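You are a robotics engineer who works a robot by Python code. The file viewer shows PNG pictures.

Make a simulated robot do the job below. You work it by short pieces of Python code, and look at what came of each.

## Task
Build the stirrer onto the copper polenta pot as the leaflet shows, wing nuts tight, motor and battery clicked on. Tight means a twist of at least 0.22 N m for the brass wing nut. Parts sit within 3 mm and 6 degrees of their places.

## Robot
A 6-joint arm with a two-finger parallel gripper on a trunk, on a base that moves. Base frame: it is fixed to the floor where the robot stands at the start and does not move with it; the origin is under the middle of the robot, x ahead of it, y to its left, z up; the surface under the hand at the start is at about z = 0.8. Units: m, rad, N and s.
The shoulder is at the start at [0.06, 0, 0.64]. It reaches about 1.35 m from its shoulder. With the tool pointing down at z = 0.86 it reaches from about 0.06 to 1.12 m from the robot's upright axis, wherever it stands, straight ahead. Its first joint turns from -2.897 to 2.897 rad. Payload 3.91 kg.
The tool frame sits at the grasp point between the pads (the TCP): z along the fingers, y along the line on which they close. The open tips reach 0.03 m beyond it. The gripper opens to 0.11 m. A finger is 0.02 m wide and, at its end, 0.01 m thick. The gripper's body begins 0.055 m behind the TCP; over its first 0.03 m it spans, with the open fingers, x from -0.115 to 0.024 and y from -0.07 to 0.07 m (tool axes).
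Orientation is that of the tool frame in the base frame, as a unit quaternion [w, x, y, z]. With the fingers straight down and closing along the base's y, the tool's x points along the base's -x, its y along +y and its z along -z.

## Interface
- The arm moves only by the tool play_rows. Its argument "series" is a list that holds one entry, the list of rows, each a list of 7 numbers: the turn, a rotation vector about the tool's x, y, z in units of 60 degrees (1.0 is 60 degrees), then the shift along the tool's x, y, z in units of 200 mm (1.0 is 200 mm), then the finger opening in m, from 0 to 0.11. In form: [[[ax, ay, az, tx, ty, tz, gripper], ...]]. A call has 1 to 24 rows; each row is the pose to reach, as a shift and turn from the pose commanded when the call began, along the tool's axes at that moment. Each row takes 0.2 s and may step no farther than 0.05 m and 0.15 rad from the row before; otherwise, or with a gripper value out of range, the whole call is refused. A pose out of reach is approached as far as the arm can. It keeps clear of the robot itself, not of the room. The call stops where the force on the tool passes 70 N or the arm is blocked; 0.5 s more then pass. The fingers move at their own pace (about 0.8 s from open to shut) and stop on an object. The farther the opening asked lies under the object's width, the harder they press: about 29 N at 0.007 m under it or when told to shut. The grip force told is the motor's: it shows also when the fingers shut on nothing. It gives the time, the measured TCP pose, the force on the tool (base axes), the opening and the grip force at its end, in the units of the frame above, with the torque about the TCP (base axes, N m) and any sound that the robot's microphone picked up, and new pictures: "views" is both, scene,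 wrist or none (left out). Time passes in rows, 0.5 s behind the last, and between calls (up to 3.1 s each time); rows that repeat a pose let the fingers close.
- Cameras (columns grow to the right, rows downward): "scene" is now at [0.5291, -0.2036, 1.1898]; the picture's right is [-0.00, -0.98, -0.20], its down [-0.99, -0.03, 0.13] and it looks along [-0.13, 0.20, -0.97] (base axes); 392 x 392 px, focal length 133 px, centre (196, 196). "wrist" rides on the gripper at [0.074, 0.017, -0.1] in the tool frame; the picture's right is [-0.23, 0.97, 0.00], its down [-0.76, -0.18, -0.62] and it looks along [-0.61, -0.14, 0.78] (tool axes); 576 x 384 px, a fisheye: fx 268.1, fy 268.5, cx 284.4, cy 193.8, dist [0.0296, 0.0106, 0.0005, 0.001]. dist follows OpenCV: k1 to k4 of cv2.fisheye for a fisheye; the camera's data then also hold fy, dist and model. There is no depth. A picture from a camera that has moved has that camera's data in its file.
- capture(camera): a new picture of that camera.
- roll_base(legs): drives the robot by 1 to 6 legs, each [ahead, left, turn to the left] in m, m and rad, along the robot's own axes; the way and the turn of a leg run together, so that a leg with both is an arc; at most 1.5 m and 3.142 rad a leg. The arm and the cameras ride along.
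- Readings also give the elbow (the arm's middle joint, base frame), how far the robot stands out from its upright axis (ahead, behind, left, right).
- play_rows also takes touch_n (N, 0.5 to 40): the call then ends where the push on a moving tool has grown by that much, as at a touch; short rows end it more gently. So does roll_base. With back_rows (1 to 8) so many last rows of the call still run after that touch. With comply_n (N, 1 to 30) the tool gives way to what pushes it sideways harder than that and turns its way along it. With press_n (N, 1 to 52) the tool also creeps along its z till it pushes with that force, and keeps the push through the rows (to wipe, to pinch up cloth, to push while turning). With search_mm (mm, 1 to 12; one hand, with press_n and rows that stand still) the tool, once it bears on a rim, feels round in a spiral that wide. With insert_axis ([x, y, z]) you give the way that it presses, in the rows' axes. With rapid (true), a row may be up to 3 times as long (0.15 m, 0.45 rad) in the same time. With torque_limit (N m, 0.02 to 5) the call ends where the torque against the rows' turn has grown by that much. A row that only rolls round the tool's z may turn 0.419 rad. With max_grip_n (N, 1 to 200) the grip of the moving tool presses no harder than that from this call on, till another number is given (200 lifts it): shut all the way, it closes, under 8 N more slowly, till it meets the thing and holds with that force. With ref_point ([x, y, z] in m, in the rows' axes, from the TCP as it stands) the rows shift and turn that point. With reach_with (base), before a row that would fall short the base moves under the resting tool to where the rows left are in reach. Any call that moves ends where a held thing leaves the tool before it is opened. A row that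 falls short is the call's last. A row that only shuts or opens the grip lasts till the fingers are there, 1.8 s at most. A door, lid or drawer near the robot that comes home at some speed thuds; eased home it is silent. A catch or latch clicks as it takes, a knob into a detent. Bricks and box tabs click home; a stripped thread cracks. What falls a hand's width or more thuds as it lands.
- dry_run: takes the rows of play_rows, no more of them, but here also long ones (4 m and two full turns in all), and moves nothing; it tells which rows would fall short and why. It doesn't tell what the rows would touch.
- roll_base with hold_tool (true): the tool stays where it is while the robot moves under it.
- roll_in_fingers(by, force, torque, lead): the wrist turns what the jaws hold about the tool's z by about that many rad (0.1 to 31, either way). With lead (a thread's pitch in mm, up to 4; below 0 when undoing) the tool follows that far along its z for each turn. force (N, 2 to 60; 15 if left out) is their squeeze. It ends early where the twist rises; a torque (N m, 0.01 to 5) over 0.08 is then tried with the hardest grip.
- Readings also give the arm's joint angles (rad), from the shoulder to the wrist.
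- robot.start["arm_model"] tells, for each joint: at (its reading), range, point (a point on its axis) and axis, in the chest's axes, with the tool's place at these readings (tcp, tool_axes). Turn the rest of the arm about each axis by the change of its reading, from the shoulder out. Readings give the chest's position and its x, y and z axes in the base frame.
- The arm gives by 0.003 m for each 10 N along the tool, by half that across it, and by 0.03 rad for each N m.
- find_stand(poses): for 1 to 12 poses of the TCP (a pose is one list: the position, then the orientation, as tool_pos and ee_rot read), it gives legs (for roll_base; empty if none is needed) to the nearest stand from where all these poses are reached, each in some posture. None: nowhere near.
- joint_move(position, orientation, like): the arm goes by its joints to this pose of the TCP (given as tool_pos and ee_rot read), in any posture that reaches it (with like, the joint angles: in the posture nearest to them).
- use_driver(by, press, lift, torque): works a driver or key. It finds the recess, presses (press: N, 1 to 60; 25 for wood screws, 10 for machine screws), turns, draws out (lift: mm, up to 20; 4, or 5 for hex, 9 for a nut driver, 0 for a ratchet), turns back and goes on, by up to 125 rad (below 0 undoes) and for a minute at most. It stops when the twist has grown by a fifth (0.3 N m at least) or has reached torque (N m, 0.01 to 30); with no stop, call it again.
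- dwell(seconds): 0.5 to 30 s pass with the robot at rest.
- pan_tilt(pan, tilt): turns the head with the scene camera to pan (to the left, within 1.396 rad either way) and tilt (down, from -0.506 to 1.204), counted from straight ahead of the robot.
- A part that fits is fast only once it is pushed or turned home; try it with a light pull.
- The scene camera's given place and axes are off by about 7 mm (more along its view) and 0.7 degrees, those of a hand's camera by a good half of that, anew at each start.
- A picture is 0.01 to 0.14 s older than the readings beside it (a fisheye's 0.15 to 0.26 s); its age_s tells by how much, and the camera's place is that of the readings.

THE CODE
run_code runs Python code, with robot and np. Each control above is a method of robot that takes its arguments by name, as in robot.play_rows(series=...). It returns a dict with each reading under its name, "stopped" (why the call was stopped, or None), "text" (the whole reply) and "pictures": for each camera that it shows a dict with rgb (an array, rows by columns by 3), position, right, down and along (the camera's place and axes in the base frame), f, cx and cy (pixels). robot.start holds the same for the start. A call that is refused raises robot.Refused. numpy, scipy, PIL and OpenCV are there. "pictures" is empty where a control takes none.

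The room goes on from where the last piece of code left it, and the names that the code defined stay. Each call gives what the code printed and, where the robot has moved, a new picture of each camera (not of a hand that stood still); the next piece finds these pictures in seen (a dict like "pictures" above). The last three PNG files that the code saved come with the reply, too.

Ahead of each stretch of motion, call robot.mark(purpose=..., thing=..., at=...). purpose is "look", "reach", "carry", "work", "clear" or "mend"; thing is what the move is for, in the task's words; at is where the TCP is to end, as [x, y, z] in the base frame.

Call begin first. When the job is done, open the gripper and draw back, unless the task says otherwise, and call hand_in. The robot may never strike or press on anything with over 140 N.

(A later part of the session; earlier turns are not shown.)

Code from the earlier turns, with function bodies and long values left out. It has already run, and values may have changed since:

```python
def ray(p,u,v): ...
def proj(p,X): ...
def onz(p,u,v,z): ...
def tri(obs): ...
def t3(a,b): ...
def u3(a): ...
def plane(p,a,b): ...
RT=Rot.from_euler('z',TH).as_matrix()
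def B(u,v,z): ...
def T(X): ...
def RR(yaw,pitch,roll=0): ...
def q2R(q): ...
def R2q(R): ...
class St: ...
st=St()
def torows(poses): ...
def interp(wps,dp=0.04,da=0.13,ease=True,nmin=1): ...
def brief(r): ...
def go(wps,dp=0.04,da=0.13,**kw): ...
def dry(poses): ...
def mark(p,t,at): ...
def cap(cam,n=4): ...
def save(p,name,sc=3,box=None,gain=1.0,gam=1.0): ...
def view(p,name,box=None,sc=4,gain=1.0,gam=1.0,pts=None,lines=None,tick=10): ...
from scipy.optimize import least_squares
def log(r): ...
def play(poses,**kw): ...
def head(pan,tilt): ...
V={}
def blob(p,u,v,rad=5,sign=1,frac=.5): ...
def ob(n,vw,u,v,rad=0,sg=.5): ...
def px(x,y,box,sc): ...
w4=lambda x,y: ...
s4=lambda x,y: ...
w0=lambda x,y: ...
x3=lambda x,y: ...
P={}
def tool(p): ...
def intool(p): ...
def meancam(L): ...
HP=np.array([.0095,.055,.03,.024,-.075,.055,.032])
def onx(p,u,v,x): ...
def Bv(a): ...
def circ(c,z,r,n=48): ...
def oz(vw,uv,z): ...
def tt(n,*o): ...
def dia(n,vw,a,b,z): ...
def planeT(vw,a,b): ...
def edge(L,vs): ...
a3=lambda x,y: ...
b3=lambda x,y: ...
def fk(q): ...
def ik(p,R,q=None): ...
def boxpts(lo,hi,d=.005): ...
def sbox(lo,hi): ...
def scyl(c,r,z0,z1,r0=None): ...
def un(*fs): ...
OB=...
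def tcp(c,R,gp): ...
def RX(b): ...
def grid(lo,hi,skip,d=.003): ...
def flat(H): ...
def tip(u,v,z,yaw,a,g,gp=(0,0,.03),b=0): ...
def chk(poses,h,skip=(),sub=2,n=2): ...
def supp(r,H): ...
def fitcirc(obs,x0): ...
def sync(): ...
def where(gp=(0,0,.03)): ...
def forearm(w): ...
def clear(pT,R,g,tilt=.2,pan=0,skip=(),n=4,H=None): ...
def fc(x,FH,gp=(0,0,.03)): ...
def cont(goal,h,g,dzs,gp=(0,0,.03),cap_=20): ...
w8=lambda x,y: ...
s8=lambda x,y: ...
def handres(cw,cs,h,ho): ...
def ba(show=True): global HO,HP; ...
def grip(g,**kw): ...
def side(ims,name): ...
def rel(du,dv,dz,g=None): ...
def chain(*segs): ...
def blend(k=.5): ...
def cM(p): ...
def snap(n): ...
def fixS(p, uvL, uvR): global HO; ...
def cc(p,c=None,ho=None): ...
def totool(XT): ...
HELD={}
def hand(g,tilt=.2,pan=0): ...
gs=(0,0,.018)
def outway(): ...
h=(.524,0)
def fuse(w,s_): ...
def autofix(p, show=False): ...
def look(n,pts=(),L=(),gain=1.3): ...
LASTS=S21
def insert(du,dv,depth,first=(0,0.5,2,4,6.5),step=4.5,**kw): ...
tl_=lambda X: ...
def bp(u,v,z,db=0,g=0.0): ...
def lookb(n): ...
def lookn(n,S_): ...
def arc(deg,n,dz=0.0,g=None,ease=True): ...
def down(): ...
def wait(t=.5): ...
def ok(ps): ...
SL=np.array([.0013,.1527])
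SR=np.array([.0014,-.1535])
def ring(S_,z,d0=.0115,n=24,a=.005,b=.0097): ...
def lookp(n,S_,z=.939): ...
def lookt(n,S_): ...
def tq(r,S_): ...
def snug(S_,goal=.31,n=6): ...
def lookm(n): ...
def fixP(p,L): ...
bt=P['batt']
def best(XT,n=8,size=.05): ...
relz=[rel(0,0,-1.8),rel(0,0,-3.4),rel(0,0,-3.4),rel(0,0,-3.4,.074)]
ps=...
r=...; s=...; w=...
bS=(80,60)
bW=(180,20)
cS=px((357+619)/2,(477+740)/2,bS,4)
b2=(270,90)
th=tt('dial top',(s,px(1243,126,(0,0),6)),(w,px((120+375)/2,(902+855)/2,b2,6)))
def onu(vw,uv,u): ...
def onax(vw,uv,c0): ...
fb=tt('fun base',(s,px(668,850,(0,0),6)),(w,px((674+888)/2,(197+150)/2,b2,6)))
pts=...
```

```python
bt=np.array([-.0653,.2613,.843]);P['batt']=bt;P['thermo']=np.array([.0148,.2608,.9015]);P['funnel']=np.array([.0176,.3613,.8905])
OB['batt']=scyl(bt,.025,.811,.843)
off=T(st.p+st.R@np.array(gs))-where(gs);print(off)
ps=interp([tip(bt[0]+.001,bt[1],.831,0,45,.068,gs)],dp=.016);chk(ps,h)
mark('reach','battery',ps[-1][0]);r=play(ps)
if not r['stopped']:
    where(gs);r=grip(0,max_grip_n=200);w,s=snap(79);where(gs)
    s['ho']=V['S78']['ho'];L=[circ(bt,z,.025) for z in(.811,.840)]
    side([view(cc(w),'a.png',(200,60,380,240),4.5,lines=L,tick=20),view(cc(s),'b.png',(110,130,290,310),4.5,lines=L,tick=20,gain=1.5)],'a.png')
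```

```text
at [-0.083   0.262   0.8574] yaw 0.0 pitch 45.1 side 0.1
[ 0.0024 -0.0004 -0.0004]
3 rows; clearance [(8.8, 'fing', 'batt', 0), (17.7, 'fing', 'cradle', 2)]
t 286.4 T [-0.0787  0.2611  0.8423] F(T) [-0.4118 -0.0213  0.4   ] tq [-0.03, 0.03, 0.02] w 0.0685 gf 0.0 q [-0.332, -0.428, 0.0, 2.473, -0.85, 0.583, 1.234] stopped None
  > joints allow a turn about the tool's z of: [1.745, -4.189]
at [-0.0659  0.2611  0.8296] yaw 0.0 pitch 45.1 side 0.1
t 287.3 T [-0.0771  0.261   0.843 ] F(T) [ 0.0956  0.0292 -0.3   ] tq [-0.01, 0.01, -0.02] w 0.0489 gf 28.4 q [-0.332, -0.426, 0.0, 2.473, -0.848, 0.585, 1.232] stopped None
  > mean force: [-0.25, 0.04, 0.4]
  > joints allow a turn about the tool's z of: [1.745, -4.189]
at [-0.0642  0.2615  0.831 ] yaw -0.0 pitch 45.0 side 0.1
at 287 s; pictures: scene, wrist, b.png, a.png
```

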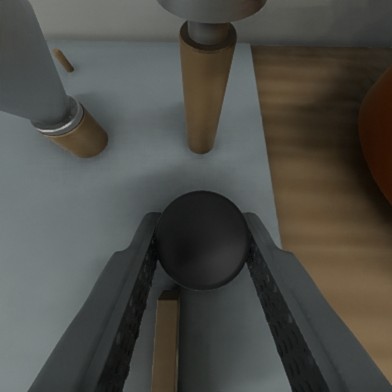

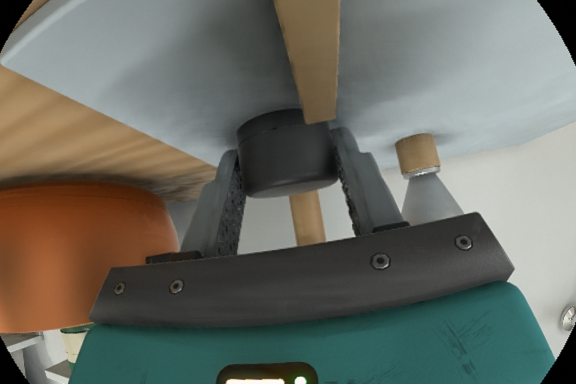

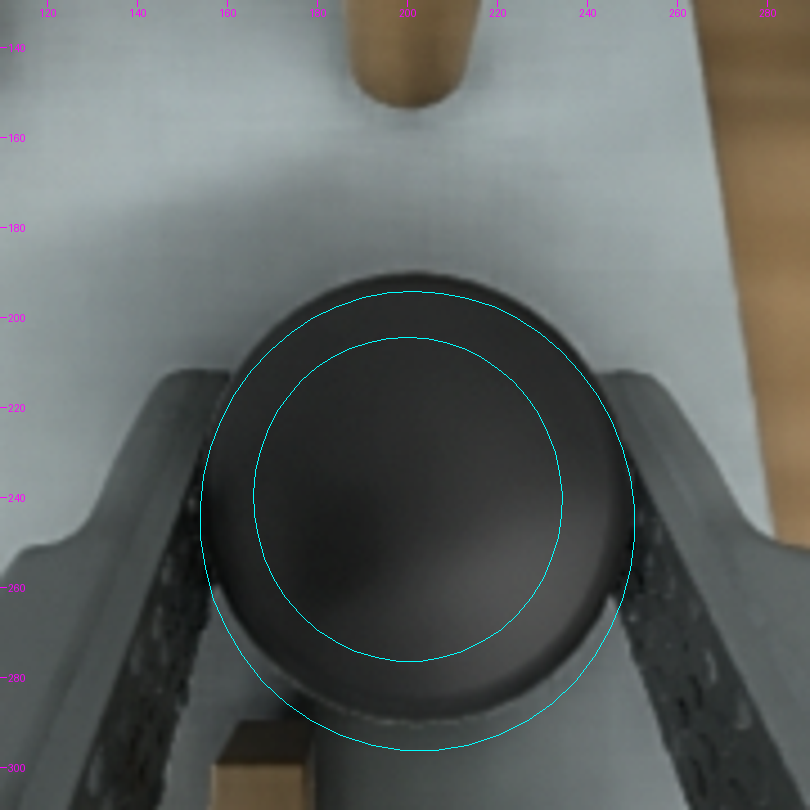

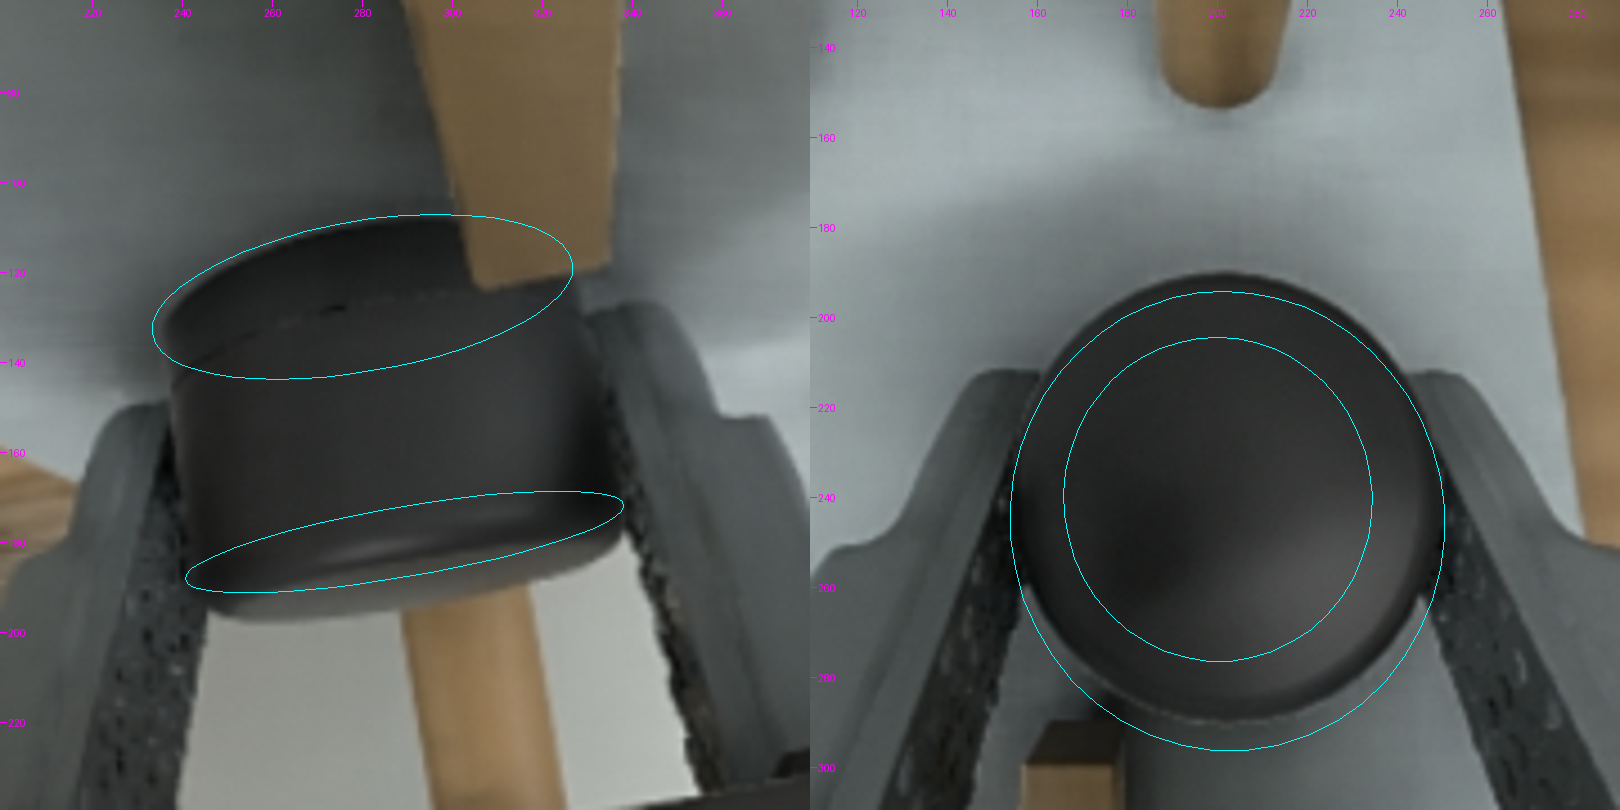

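```python
w,s=snap(80);where(gs);bS=(110,130);bW=(200,60)
print(fixS(s,px(228,370,bS,4.5),px(598,372,bS,4.5)))
E=[px(*q,bS,4.5) for q in((415,272),(300,302),(245,350),(530,303),(585,355),(218,590),(270,668),(340,708),(415,720),(500,703),(570,655),(610,595))]
for z in(.838,.839,.840,.841):
    X=np.array([oz(s,q,z) for q in E]);o=least_squares(lambda c:np.hypot(X[:,0]-c[0],X[:,1]-c[1])-c[2],[-.06,.26,.026]);print(z,o.x,np.abs(o.fun).max())
c=o.x;L=[circ(c,z,.0247) for z in(.812,.840)]
side([view(cc(w),'a.png',(200,60,380,240),4.5,lines=L,tick=20,gain=1.6),view(cc(s),'a.png',(110,130,290,310),4.5,lines=L,tick=20,gain=1.5)],'a.png')
```

```text
at [-0.0642  0.2617  0.8312] yaw 0.0 pitch 45.0 side 0.0
[-0.0023 -0.0056]
0.838 [-0.0627  0.2621  0.026 ] 0.0004603152743951171
0.839 [-0.0627  0.2621  0.0256] 0.00045415864326742855
0.84 [-0.0626  0.2621  0.0253] 0.0004480020121595124
0.841 [-0.0626  0.2622  0.0249] 0.00044184538108959365
at 287 s; pictures: a.png
```

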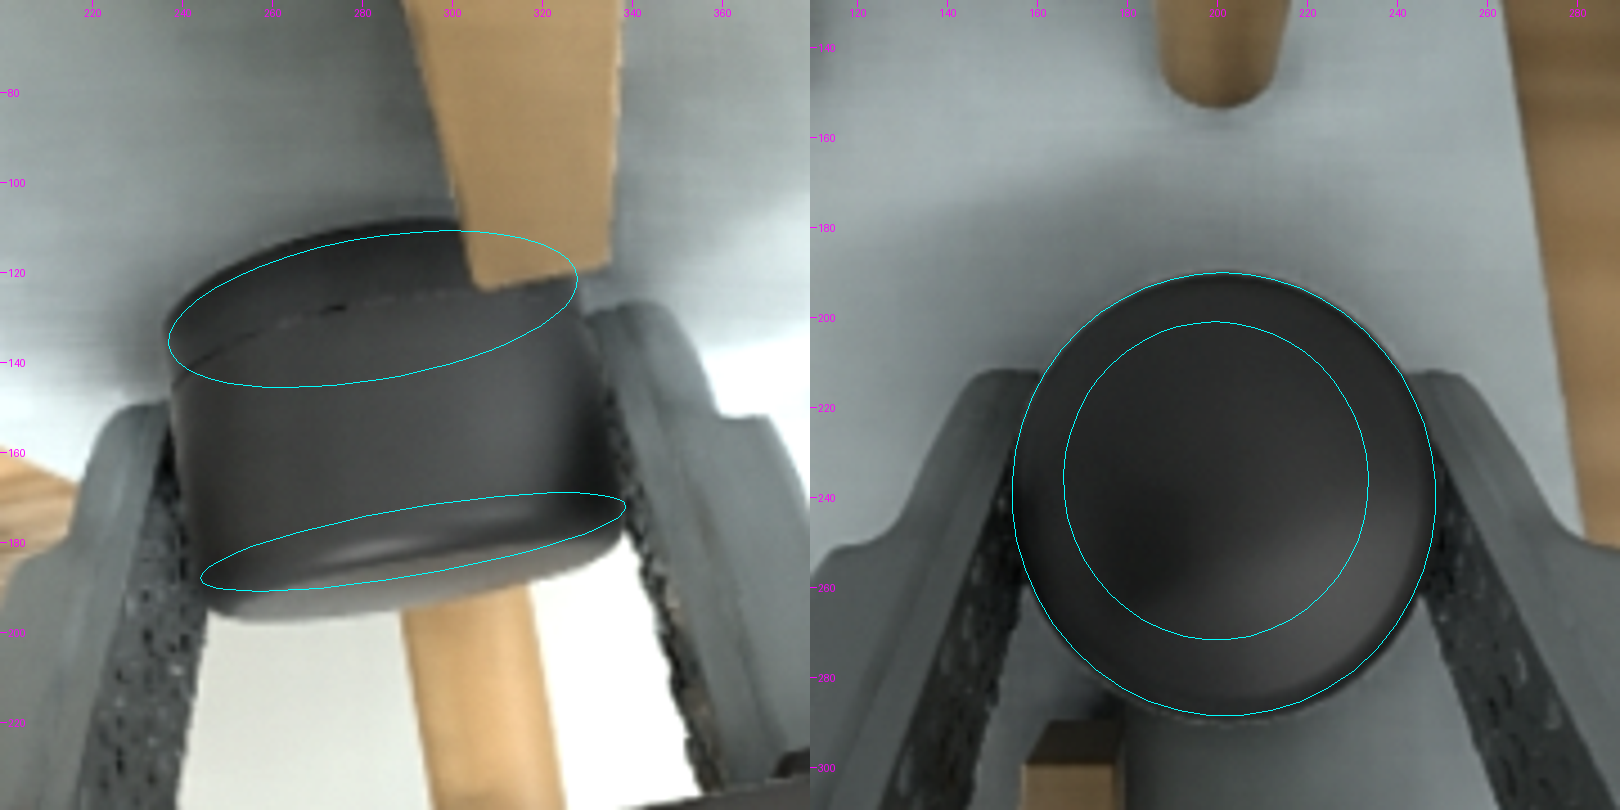

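```python
hp=totool(np.array([-.0628,.2619,.811]));print(hp);LASTS['ho']=s['ho']
V['S77']['ho']=np.array([-.0046,-.0009])
pin=tt('pin',('S77',px(517,634,(0,0),2.5)),('W77',px(596,468,(0,0),2)))
HELD.clear();HELD['w']=.049;HELD['pts']=np.vstack([totool(T(X)) for z in(.811,.843) for X in circ((-.0628,.2619),z,.025,16)])
OB.pop('batt',None)
ps=interp([tip(-.064,.2615,.85,0,45,0,hp),tip(-.075,.25,.94,0,45,0,hp),tip(-.07,.17,1.005,0,45,0,hp),tip(-.03,.04,1.028,0,45,0,hp),tip(-.005,.005,1.026,0,45,0,hp),tip(.001,0,1.019,0,45,0,hp)],dp=.034)
chk(ps,h,skip=(('held','tray'),('held','table')));print(ok(ps))
```

```text
[0.0133 0.0002 0.0333]
pin [ 0.0017 -0.0003  1.0134] [[-0.2, -0.0], [-0.1, 0.0]]
14 rows; clearance [(11.8, 'held', 'cradle', 0), (13.0, 'held', 'motor', 12), (17.5, 'held', 'shelf', 13), (18.3, 'fing', 'motor', 13), (23.5, 'fing', 'cradle', 0)]
True
at 287 s; pictures: scene, wrist
```

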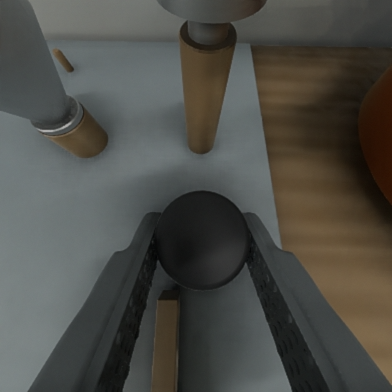

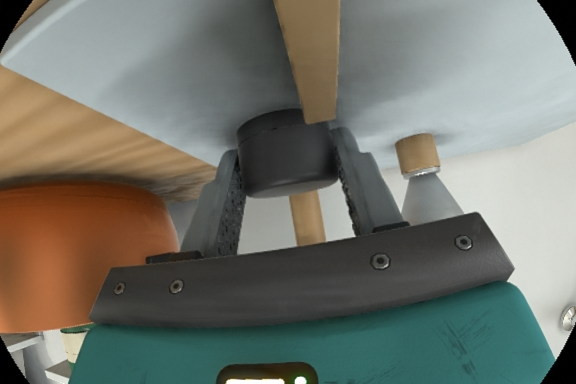

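```python
mark('carry','battery',ps[-1][0]);r=play(ps);wait();print(st.r['mean force'])
def lookb(n):
    w,s=snap(n);c=where(hp);s['ho']=LASTS['ho'];L=[circ(c,c[2]+z,r_) for z,r_ in((0,.025),(.029,.025))];L2=[circ(pin,1.0134,.0078),circ(pin,1.002,.0292)]
    side([view(cc(w),'a.png',(205,45,365,215),5,lines=L+L2,gain=1.2),view(cc(s),'a.png',(120,150,290,320),5,gain=1.3,lines=L[1:]+L2[1:])],'a.png');return c
c=lookb(81)
```

```text
t 290.7 T [-0.0123  0.0006  1.0534] F(T) [-0.1328 -0.2497 -1.8   ] tq [0.04, 0.02, -0.01] w 0.0489 gf 28.9 q [0.555, -0.469, 0.0, 2.108, 0.271, 0.752, -0.386] stopped None
  > joints allow a turn about the tool's z of: [3.316, -2.618]
[0.05, 0.48, -0.67]
at [0.0014 0.0007 1.02  ] yaw -0.0 pitch 44.9 side 0.0
at 291 s; pictures: scene, wrist, a.png
```

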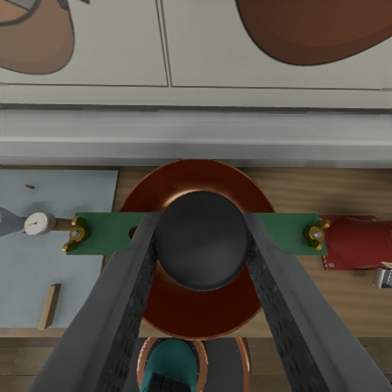

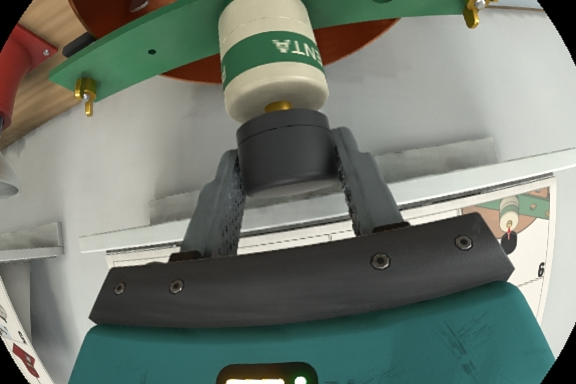

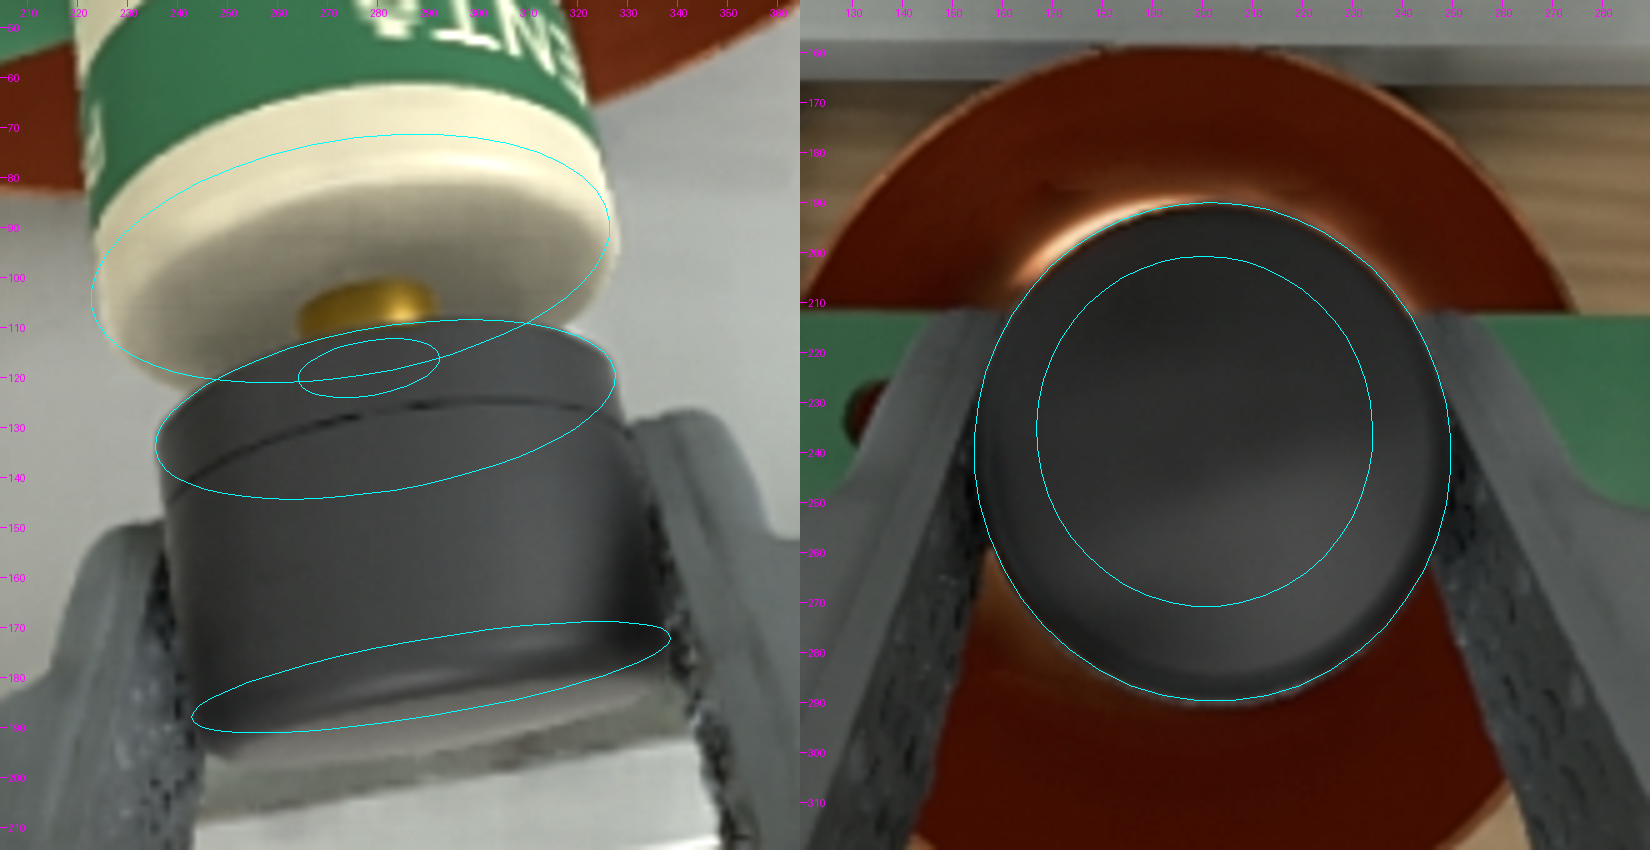

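```python
w,s=V['W81'],V['S81']
side([view(cc(s),'a.png',(55,205,115,265),10,pts=[B(*SL,.949)],gain=1.5),view(cc(s),'a.png',(285,205,345,265),10,pts=[B(*SR,.949)],gain=1.5),view(cc(w),'a.png',(60,30,170,140),5.5,pts=[B(*SR,.949),B(.002,-.0843,.934)])],'a.png')
for z in(1.003,1.004,1.005):print(oz(w,px((297+436)/2,(318+300)/2,(205,45),5),z))
b_=blob(w,152,51,7);print(b_,oz(w,b_[:2],.934))
for vw,q in(('W77',(144.5,124.5)),('S77',(291,240))):
    b_=blob(V[vw],*q,8);print(vw,b_,oz(vw,b_[:2],.934))
```

```text
[ 0.0084 -0.0001  1.003 ]
[0.0063 0.0001 1.004 ]
[0.0042 0.0003 1.005 ]
(np.float64(151.53837719298247), np.float64(51.41940789473684), np.float64(6.023896332520351)) [ 0.0028 -0.0837  0.934 ]
W77 (np.float64(144.5678082191781), np.float64(124.46027397260274), np.float64(5.3894134295181795)) [ 0.0021 -0.0838  0.934 ]
S77 (np.float64(291.1664870689655), np.float64(240.1061422413793), np.float64(6.076507779746499)) [ 0.0014 -0.0838  0.934 ]
at 291 s; pictures: a.png
```

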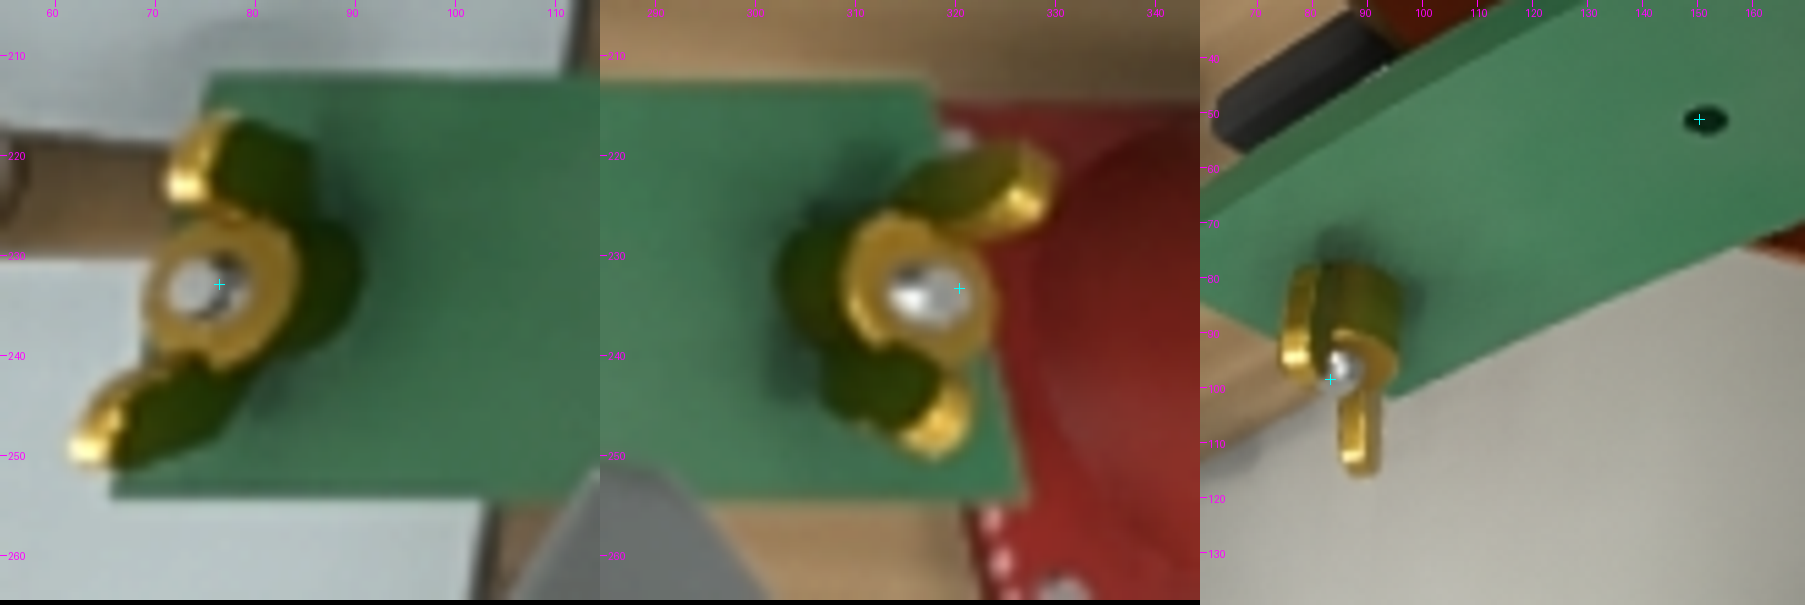

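```python
mark('work','battery',rel(0,0,-16)[0])
r=insert(-.1,-.4,22,first=(0,1,3,5.5,8),step=3.5,touch_n=10);print(r['text'][-300:]);where(hp)
```

```text
t 293.3 T [-0.0116 -0.0003  1.0407] F(T) [ 0.1517 -1.5222 -7.7   ] tq [0.0, 0.1, -0.03] w 0.0489 gf 29.2 q [0.553, -0.469, 0.0, 2.129, 0.269, 0.731, -0.386] stopped stopped in row 8: the force on the tool changed by as much as was asked; the commanded pose now lies on the row's line, as far along as the tool got
  > joints allow a turn about the tool's z of: [3.316, -2.618]
  > heard: snap
  > stopped in row 8: the force on the tool changed by as much as was asked; the commanded pose now lies on the row's line, as far along as the tool got
.0607, 0.0002, 0.6392]
chest axes: [[1.0, -0.0001, -0.0012], [0.0001, 1.0, 0.0002], [0.0012, -0.0002, 1.0]]
head pan, tilt: [-0.002, 0.524]
heard: snap
stopped in row 8: the force on the tool changed by as much as was asked; the commanded pose now lies on the row's line, as far along as the tool got
at [ 0.0024 -0.0001  1.0077] yaw -0.0 pitch 44.8 side -0.1
at 293 s; pictures: scene, wrist
```

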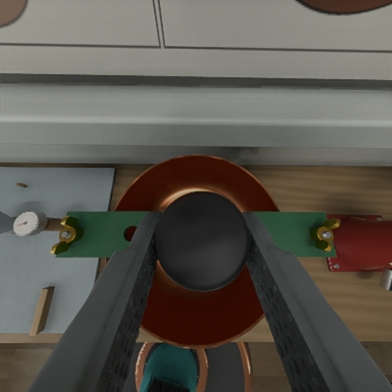

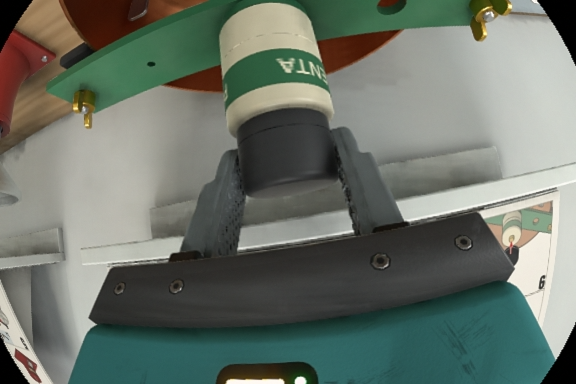

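```python
c=lookb(82);w=V['W82'];view(cc(w),'b.png',(205,65,365,205),7,gain=1.3);print(T(st.p))
```

```text
at [0.0022 0.0003 1.0077] yaw 0.0 pitch 44.9 side -0.1
[-0.0116 -0.0003  1.0407]
at 293 s; pictures: a.png, b.png
```

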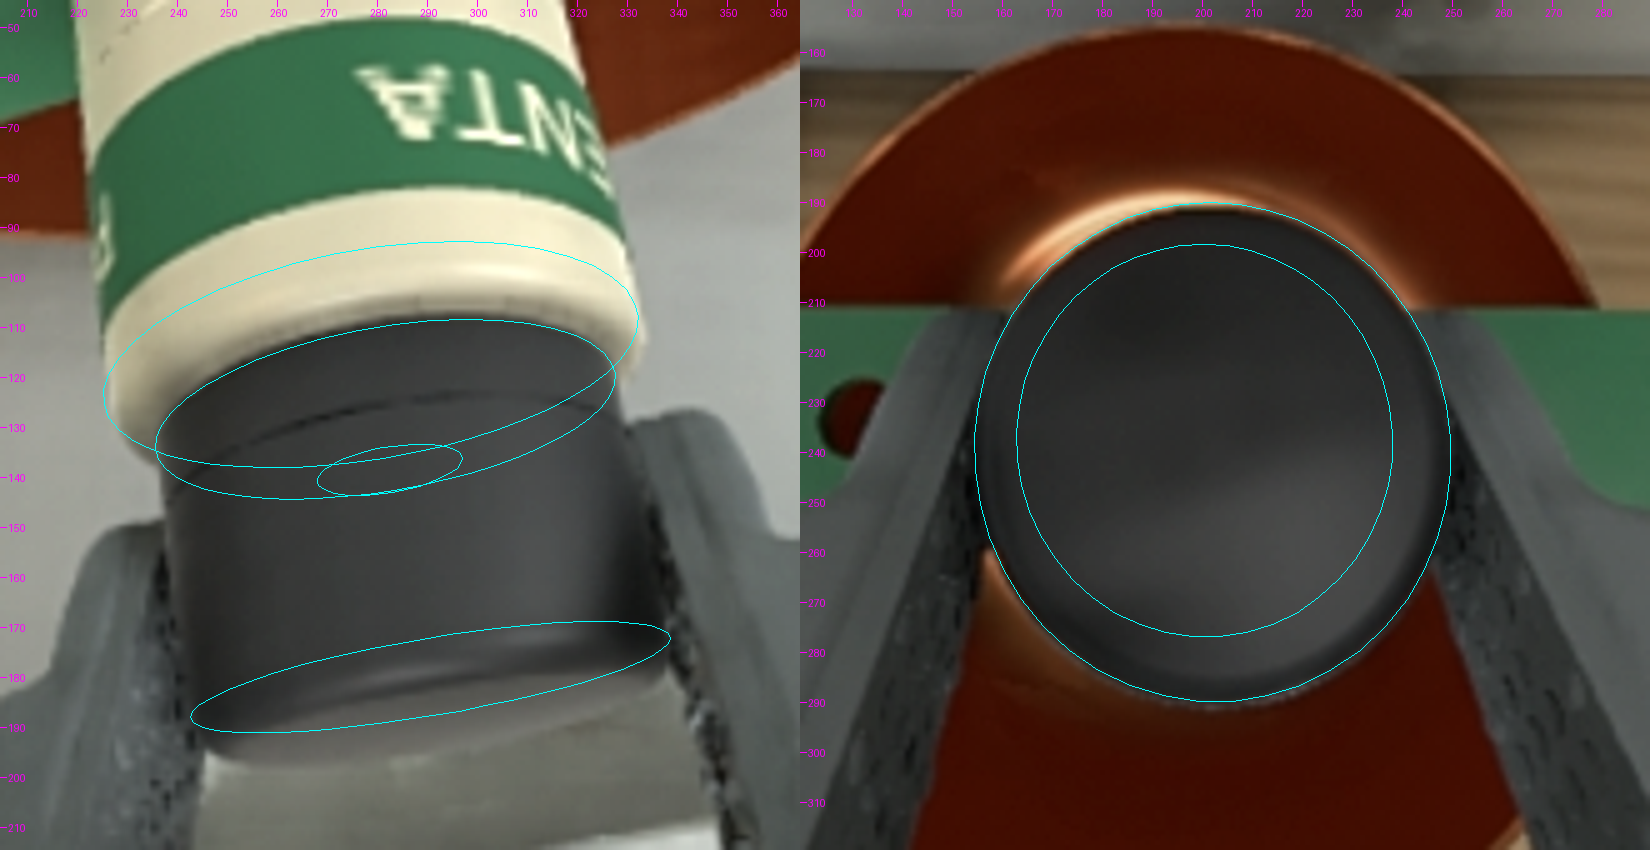

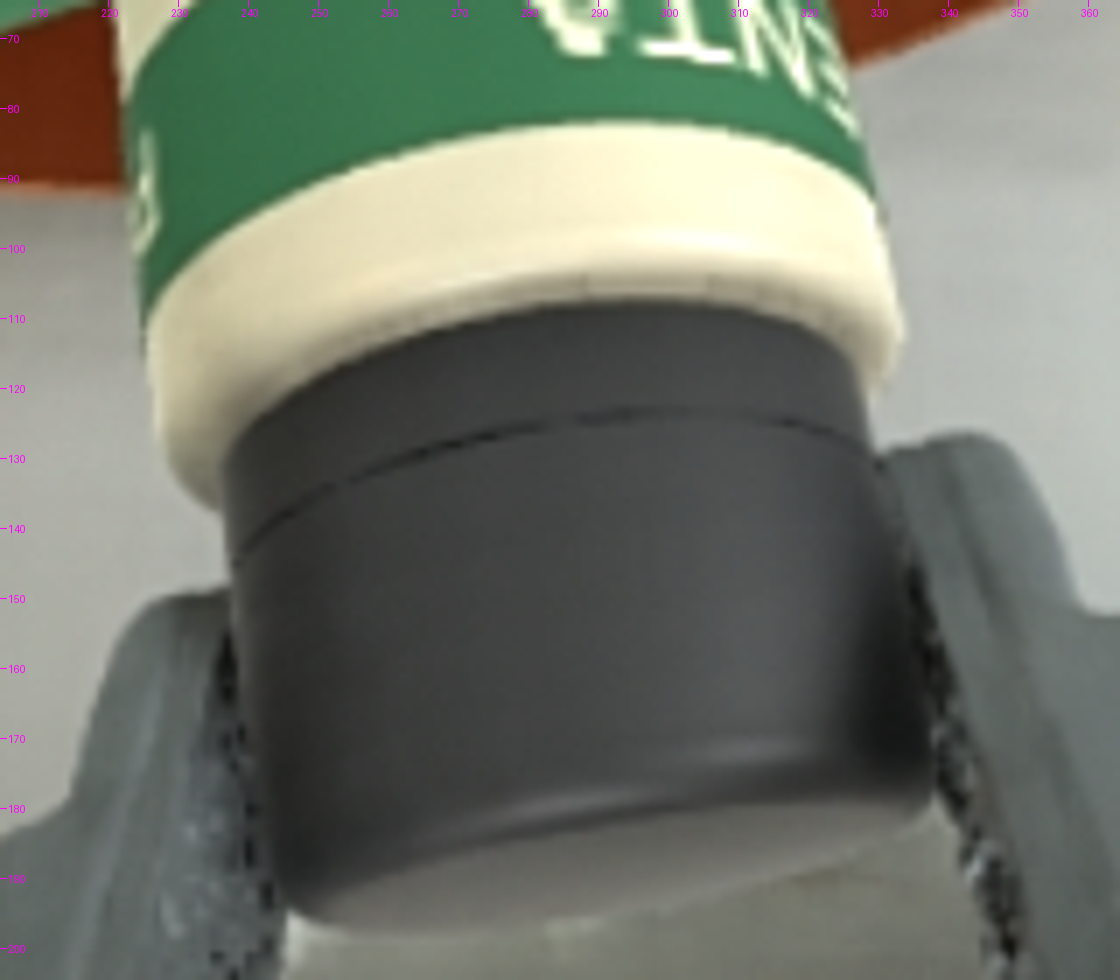

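```python
ps=[rel(0,0,-1.5),rel(0,0,-3),rel(0,0,-4),rel(0,0,-4),rel(0,0,-4)]
mark('work','battery',ps[-1][0]);r=play(ps);c=lookb(83);view(cc(V['W83']),'b.png',(205,65,365,205),7,gain=1.3)
```

```text
t 294.4 T [-0.0132 -0.0004  1.0409] F(T) [2.7093 2.0832 3.8   ] tq [0.02, -0.12, 0.03] w 0.0489 gf 30.0 q [0.559, -0.471, 0.0, 2.133, 0.284, 0.726, -0.4] stopped None
  > mean force: [2.69, 1.05, 2.9]
  > joints allow a turn about the tool's z of: [3.316, -2.618]
  > heard: pop
at [ 0.0012 -0.0002  1.0076] yaw -0.0 pitch 45.3 side 0.0
at 294 s; pictures: scene, wrist, a.png, b.png
```

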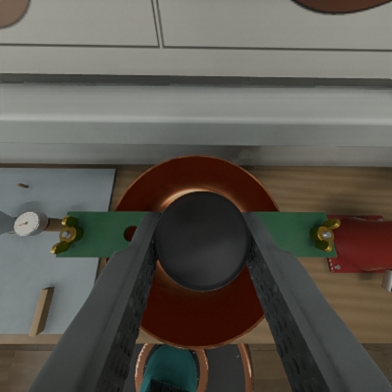

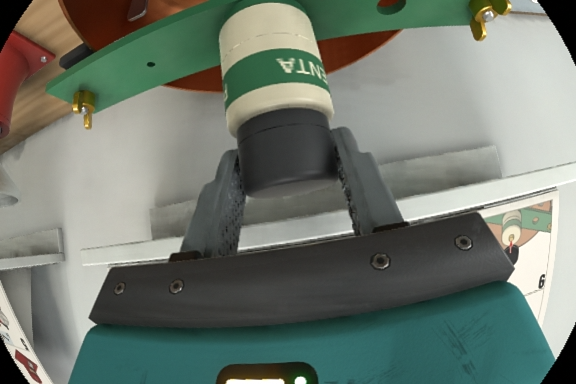

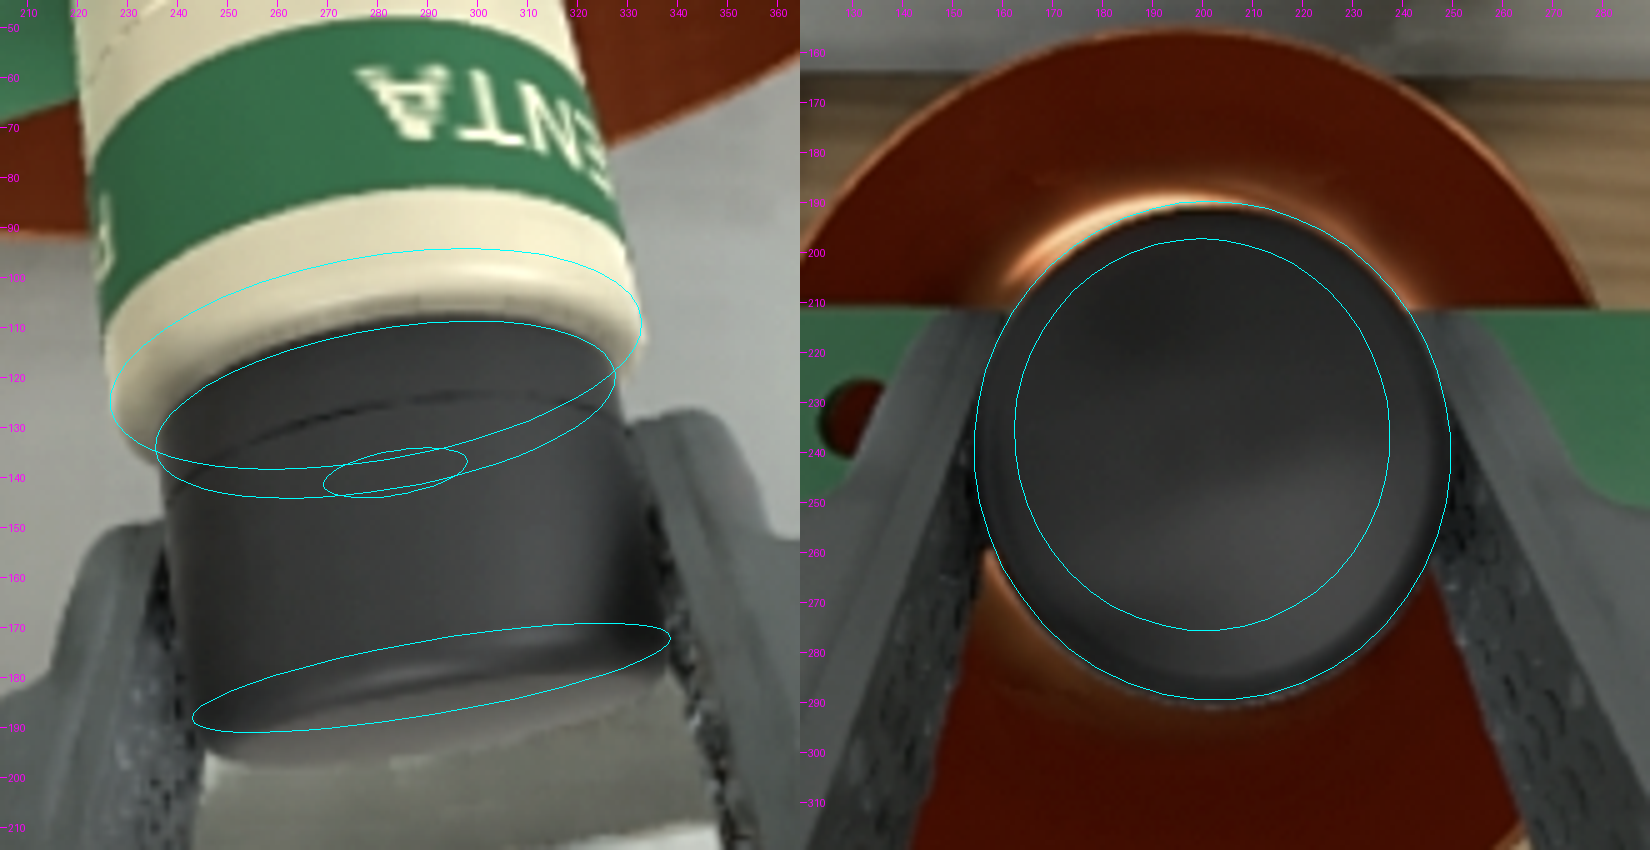

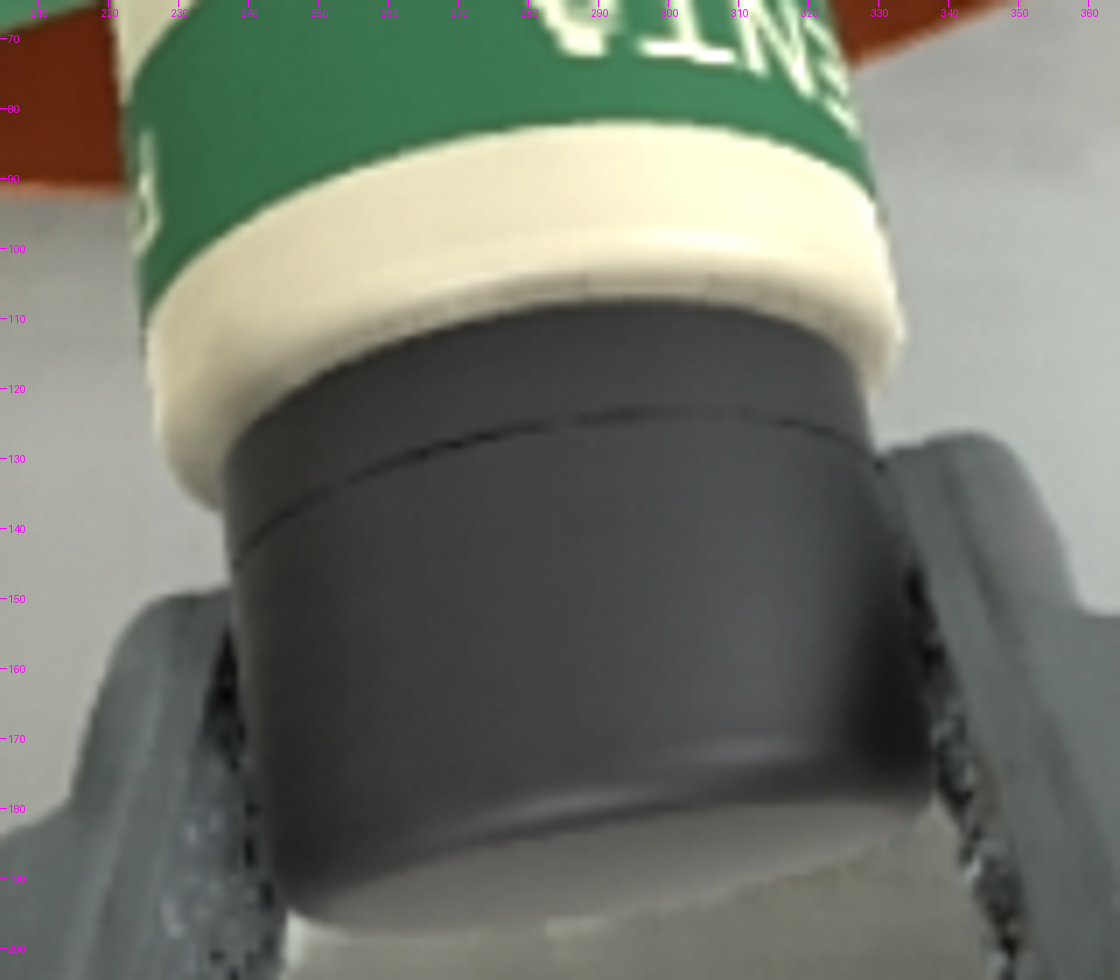

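```python
pseat=st.p.copy()
ps=[rel(.3,.2,2),rel(.3,.2,5),rel(.3,.2,8.5),rel(.3,.2,11),rel(.3,.2,12),rel(.3,.2,12),rel(.3,.2,12)]
mark('mend','battery',ps[-1][0]);r=play(ps);c=lookb(84);view(cc(V['W84']),'b.png',(185,0,385,205),5,gain=1.2)
```

```text
t 295.9 T [-0.012  -0.0005  1.0498] F(T) [ 0.4568  0.5579 -4.5   ] tq [0.01, 0.03, -0.01] w 0.0489 gf 29.0 q [0.557, -0.469, 0.0, 2.114, 0.271, 0.75, -0.387] stopped None
  > mean force: [-0.17, 0.37, -3.79]
  > joints allow a turn about the tool's z of: [3.316, -2.618]
at [ 0.0016 -0.0003  1.0168] yaw 0.1 pitch 44.7 side 0.0
at 296 s; pictures: scene, wrist, a.png, b.png
```

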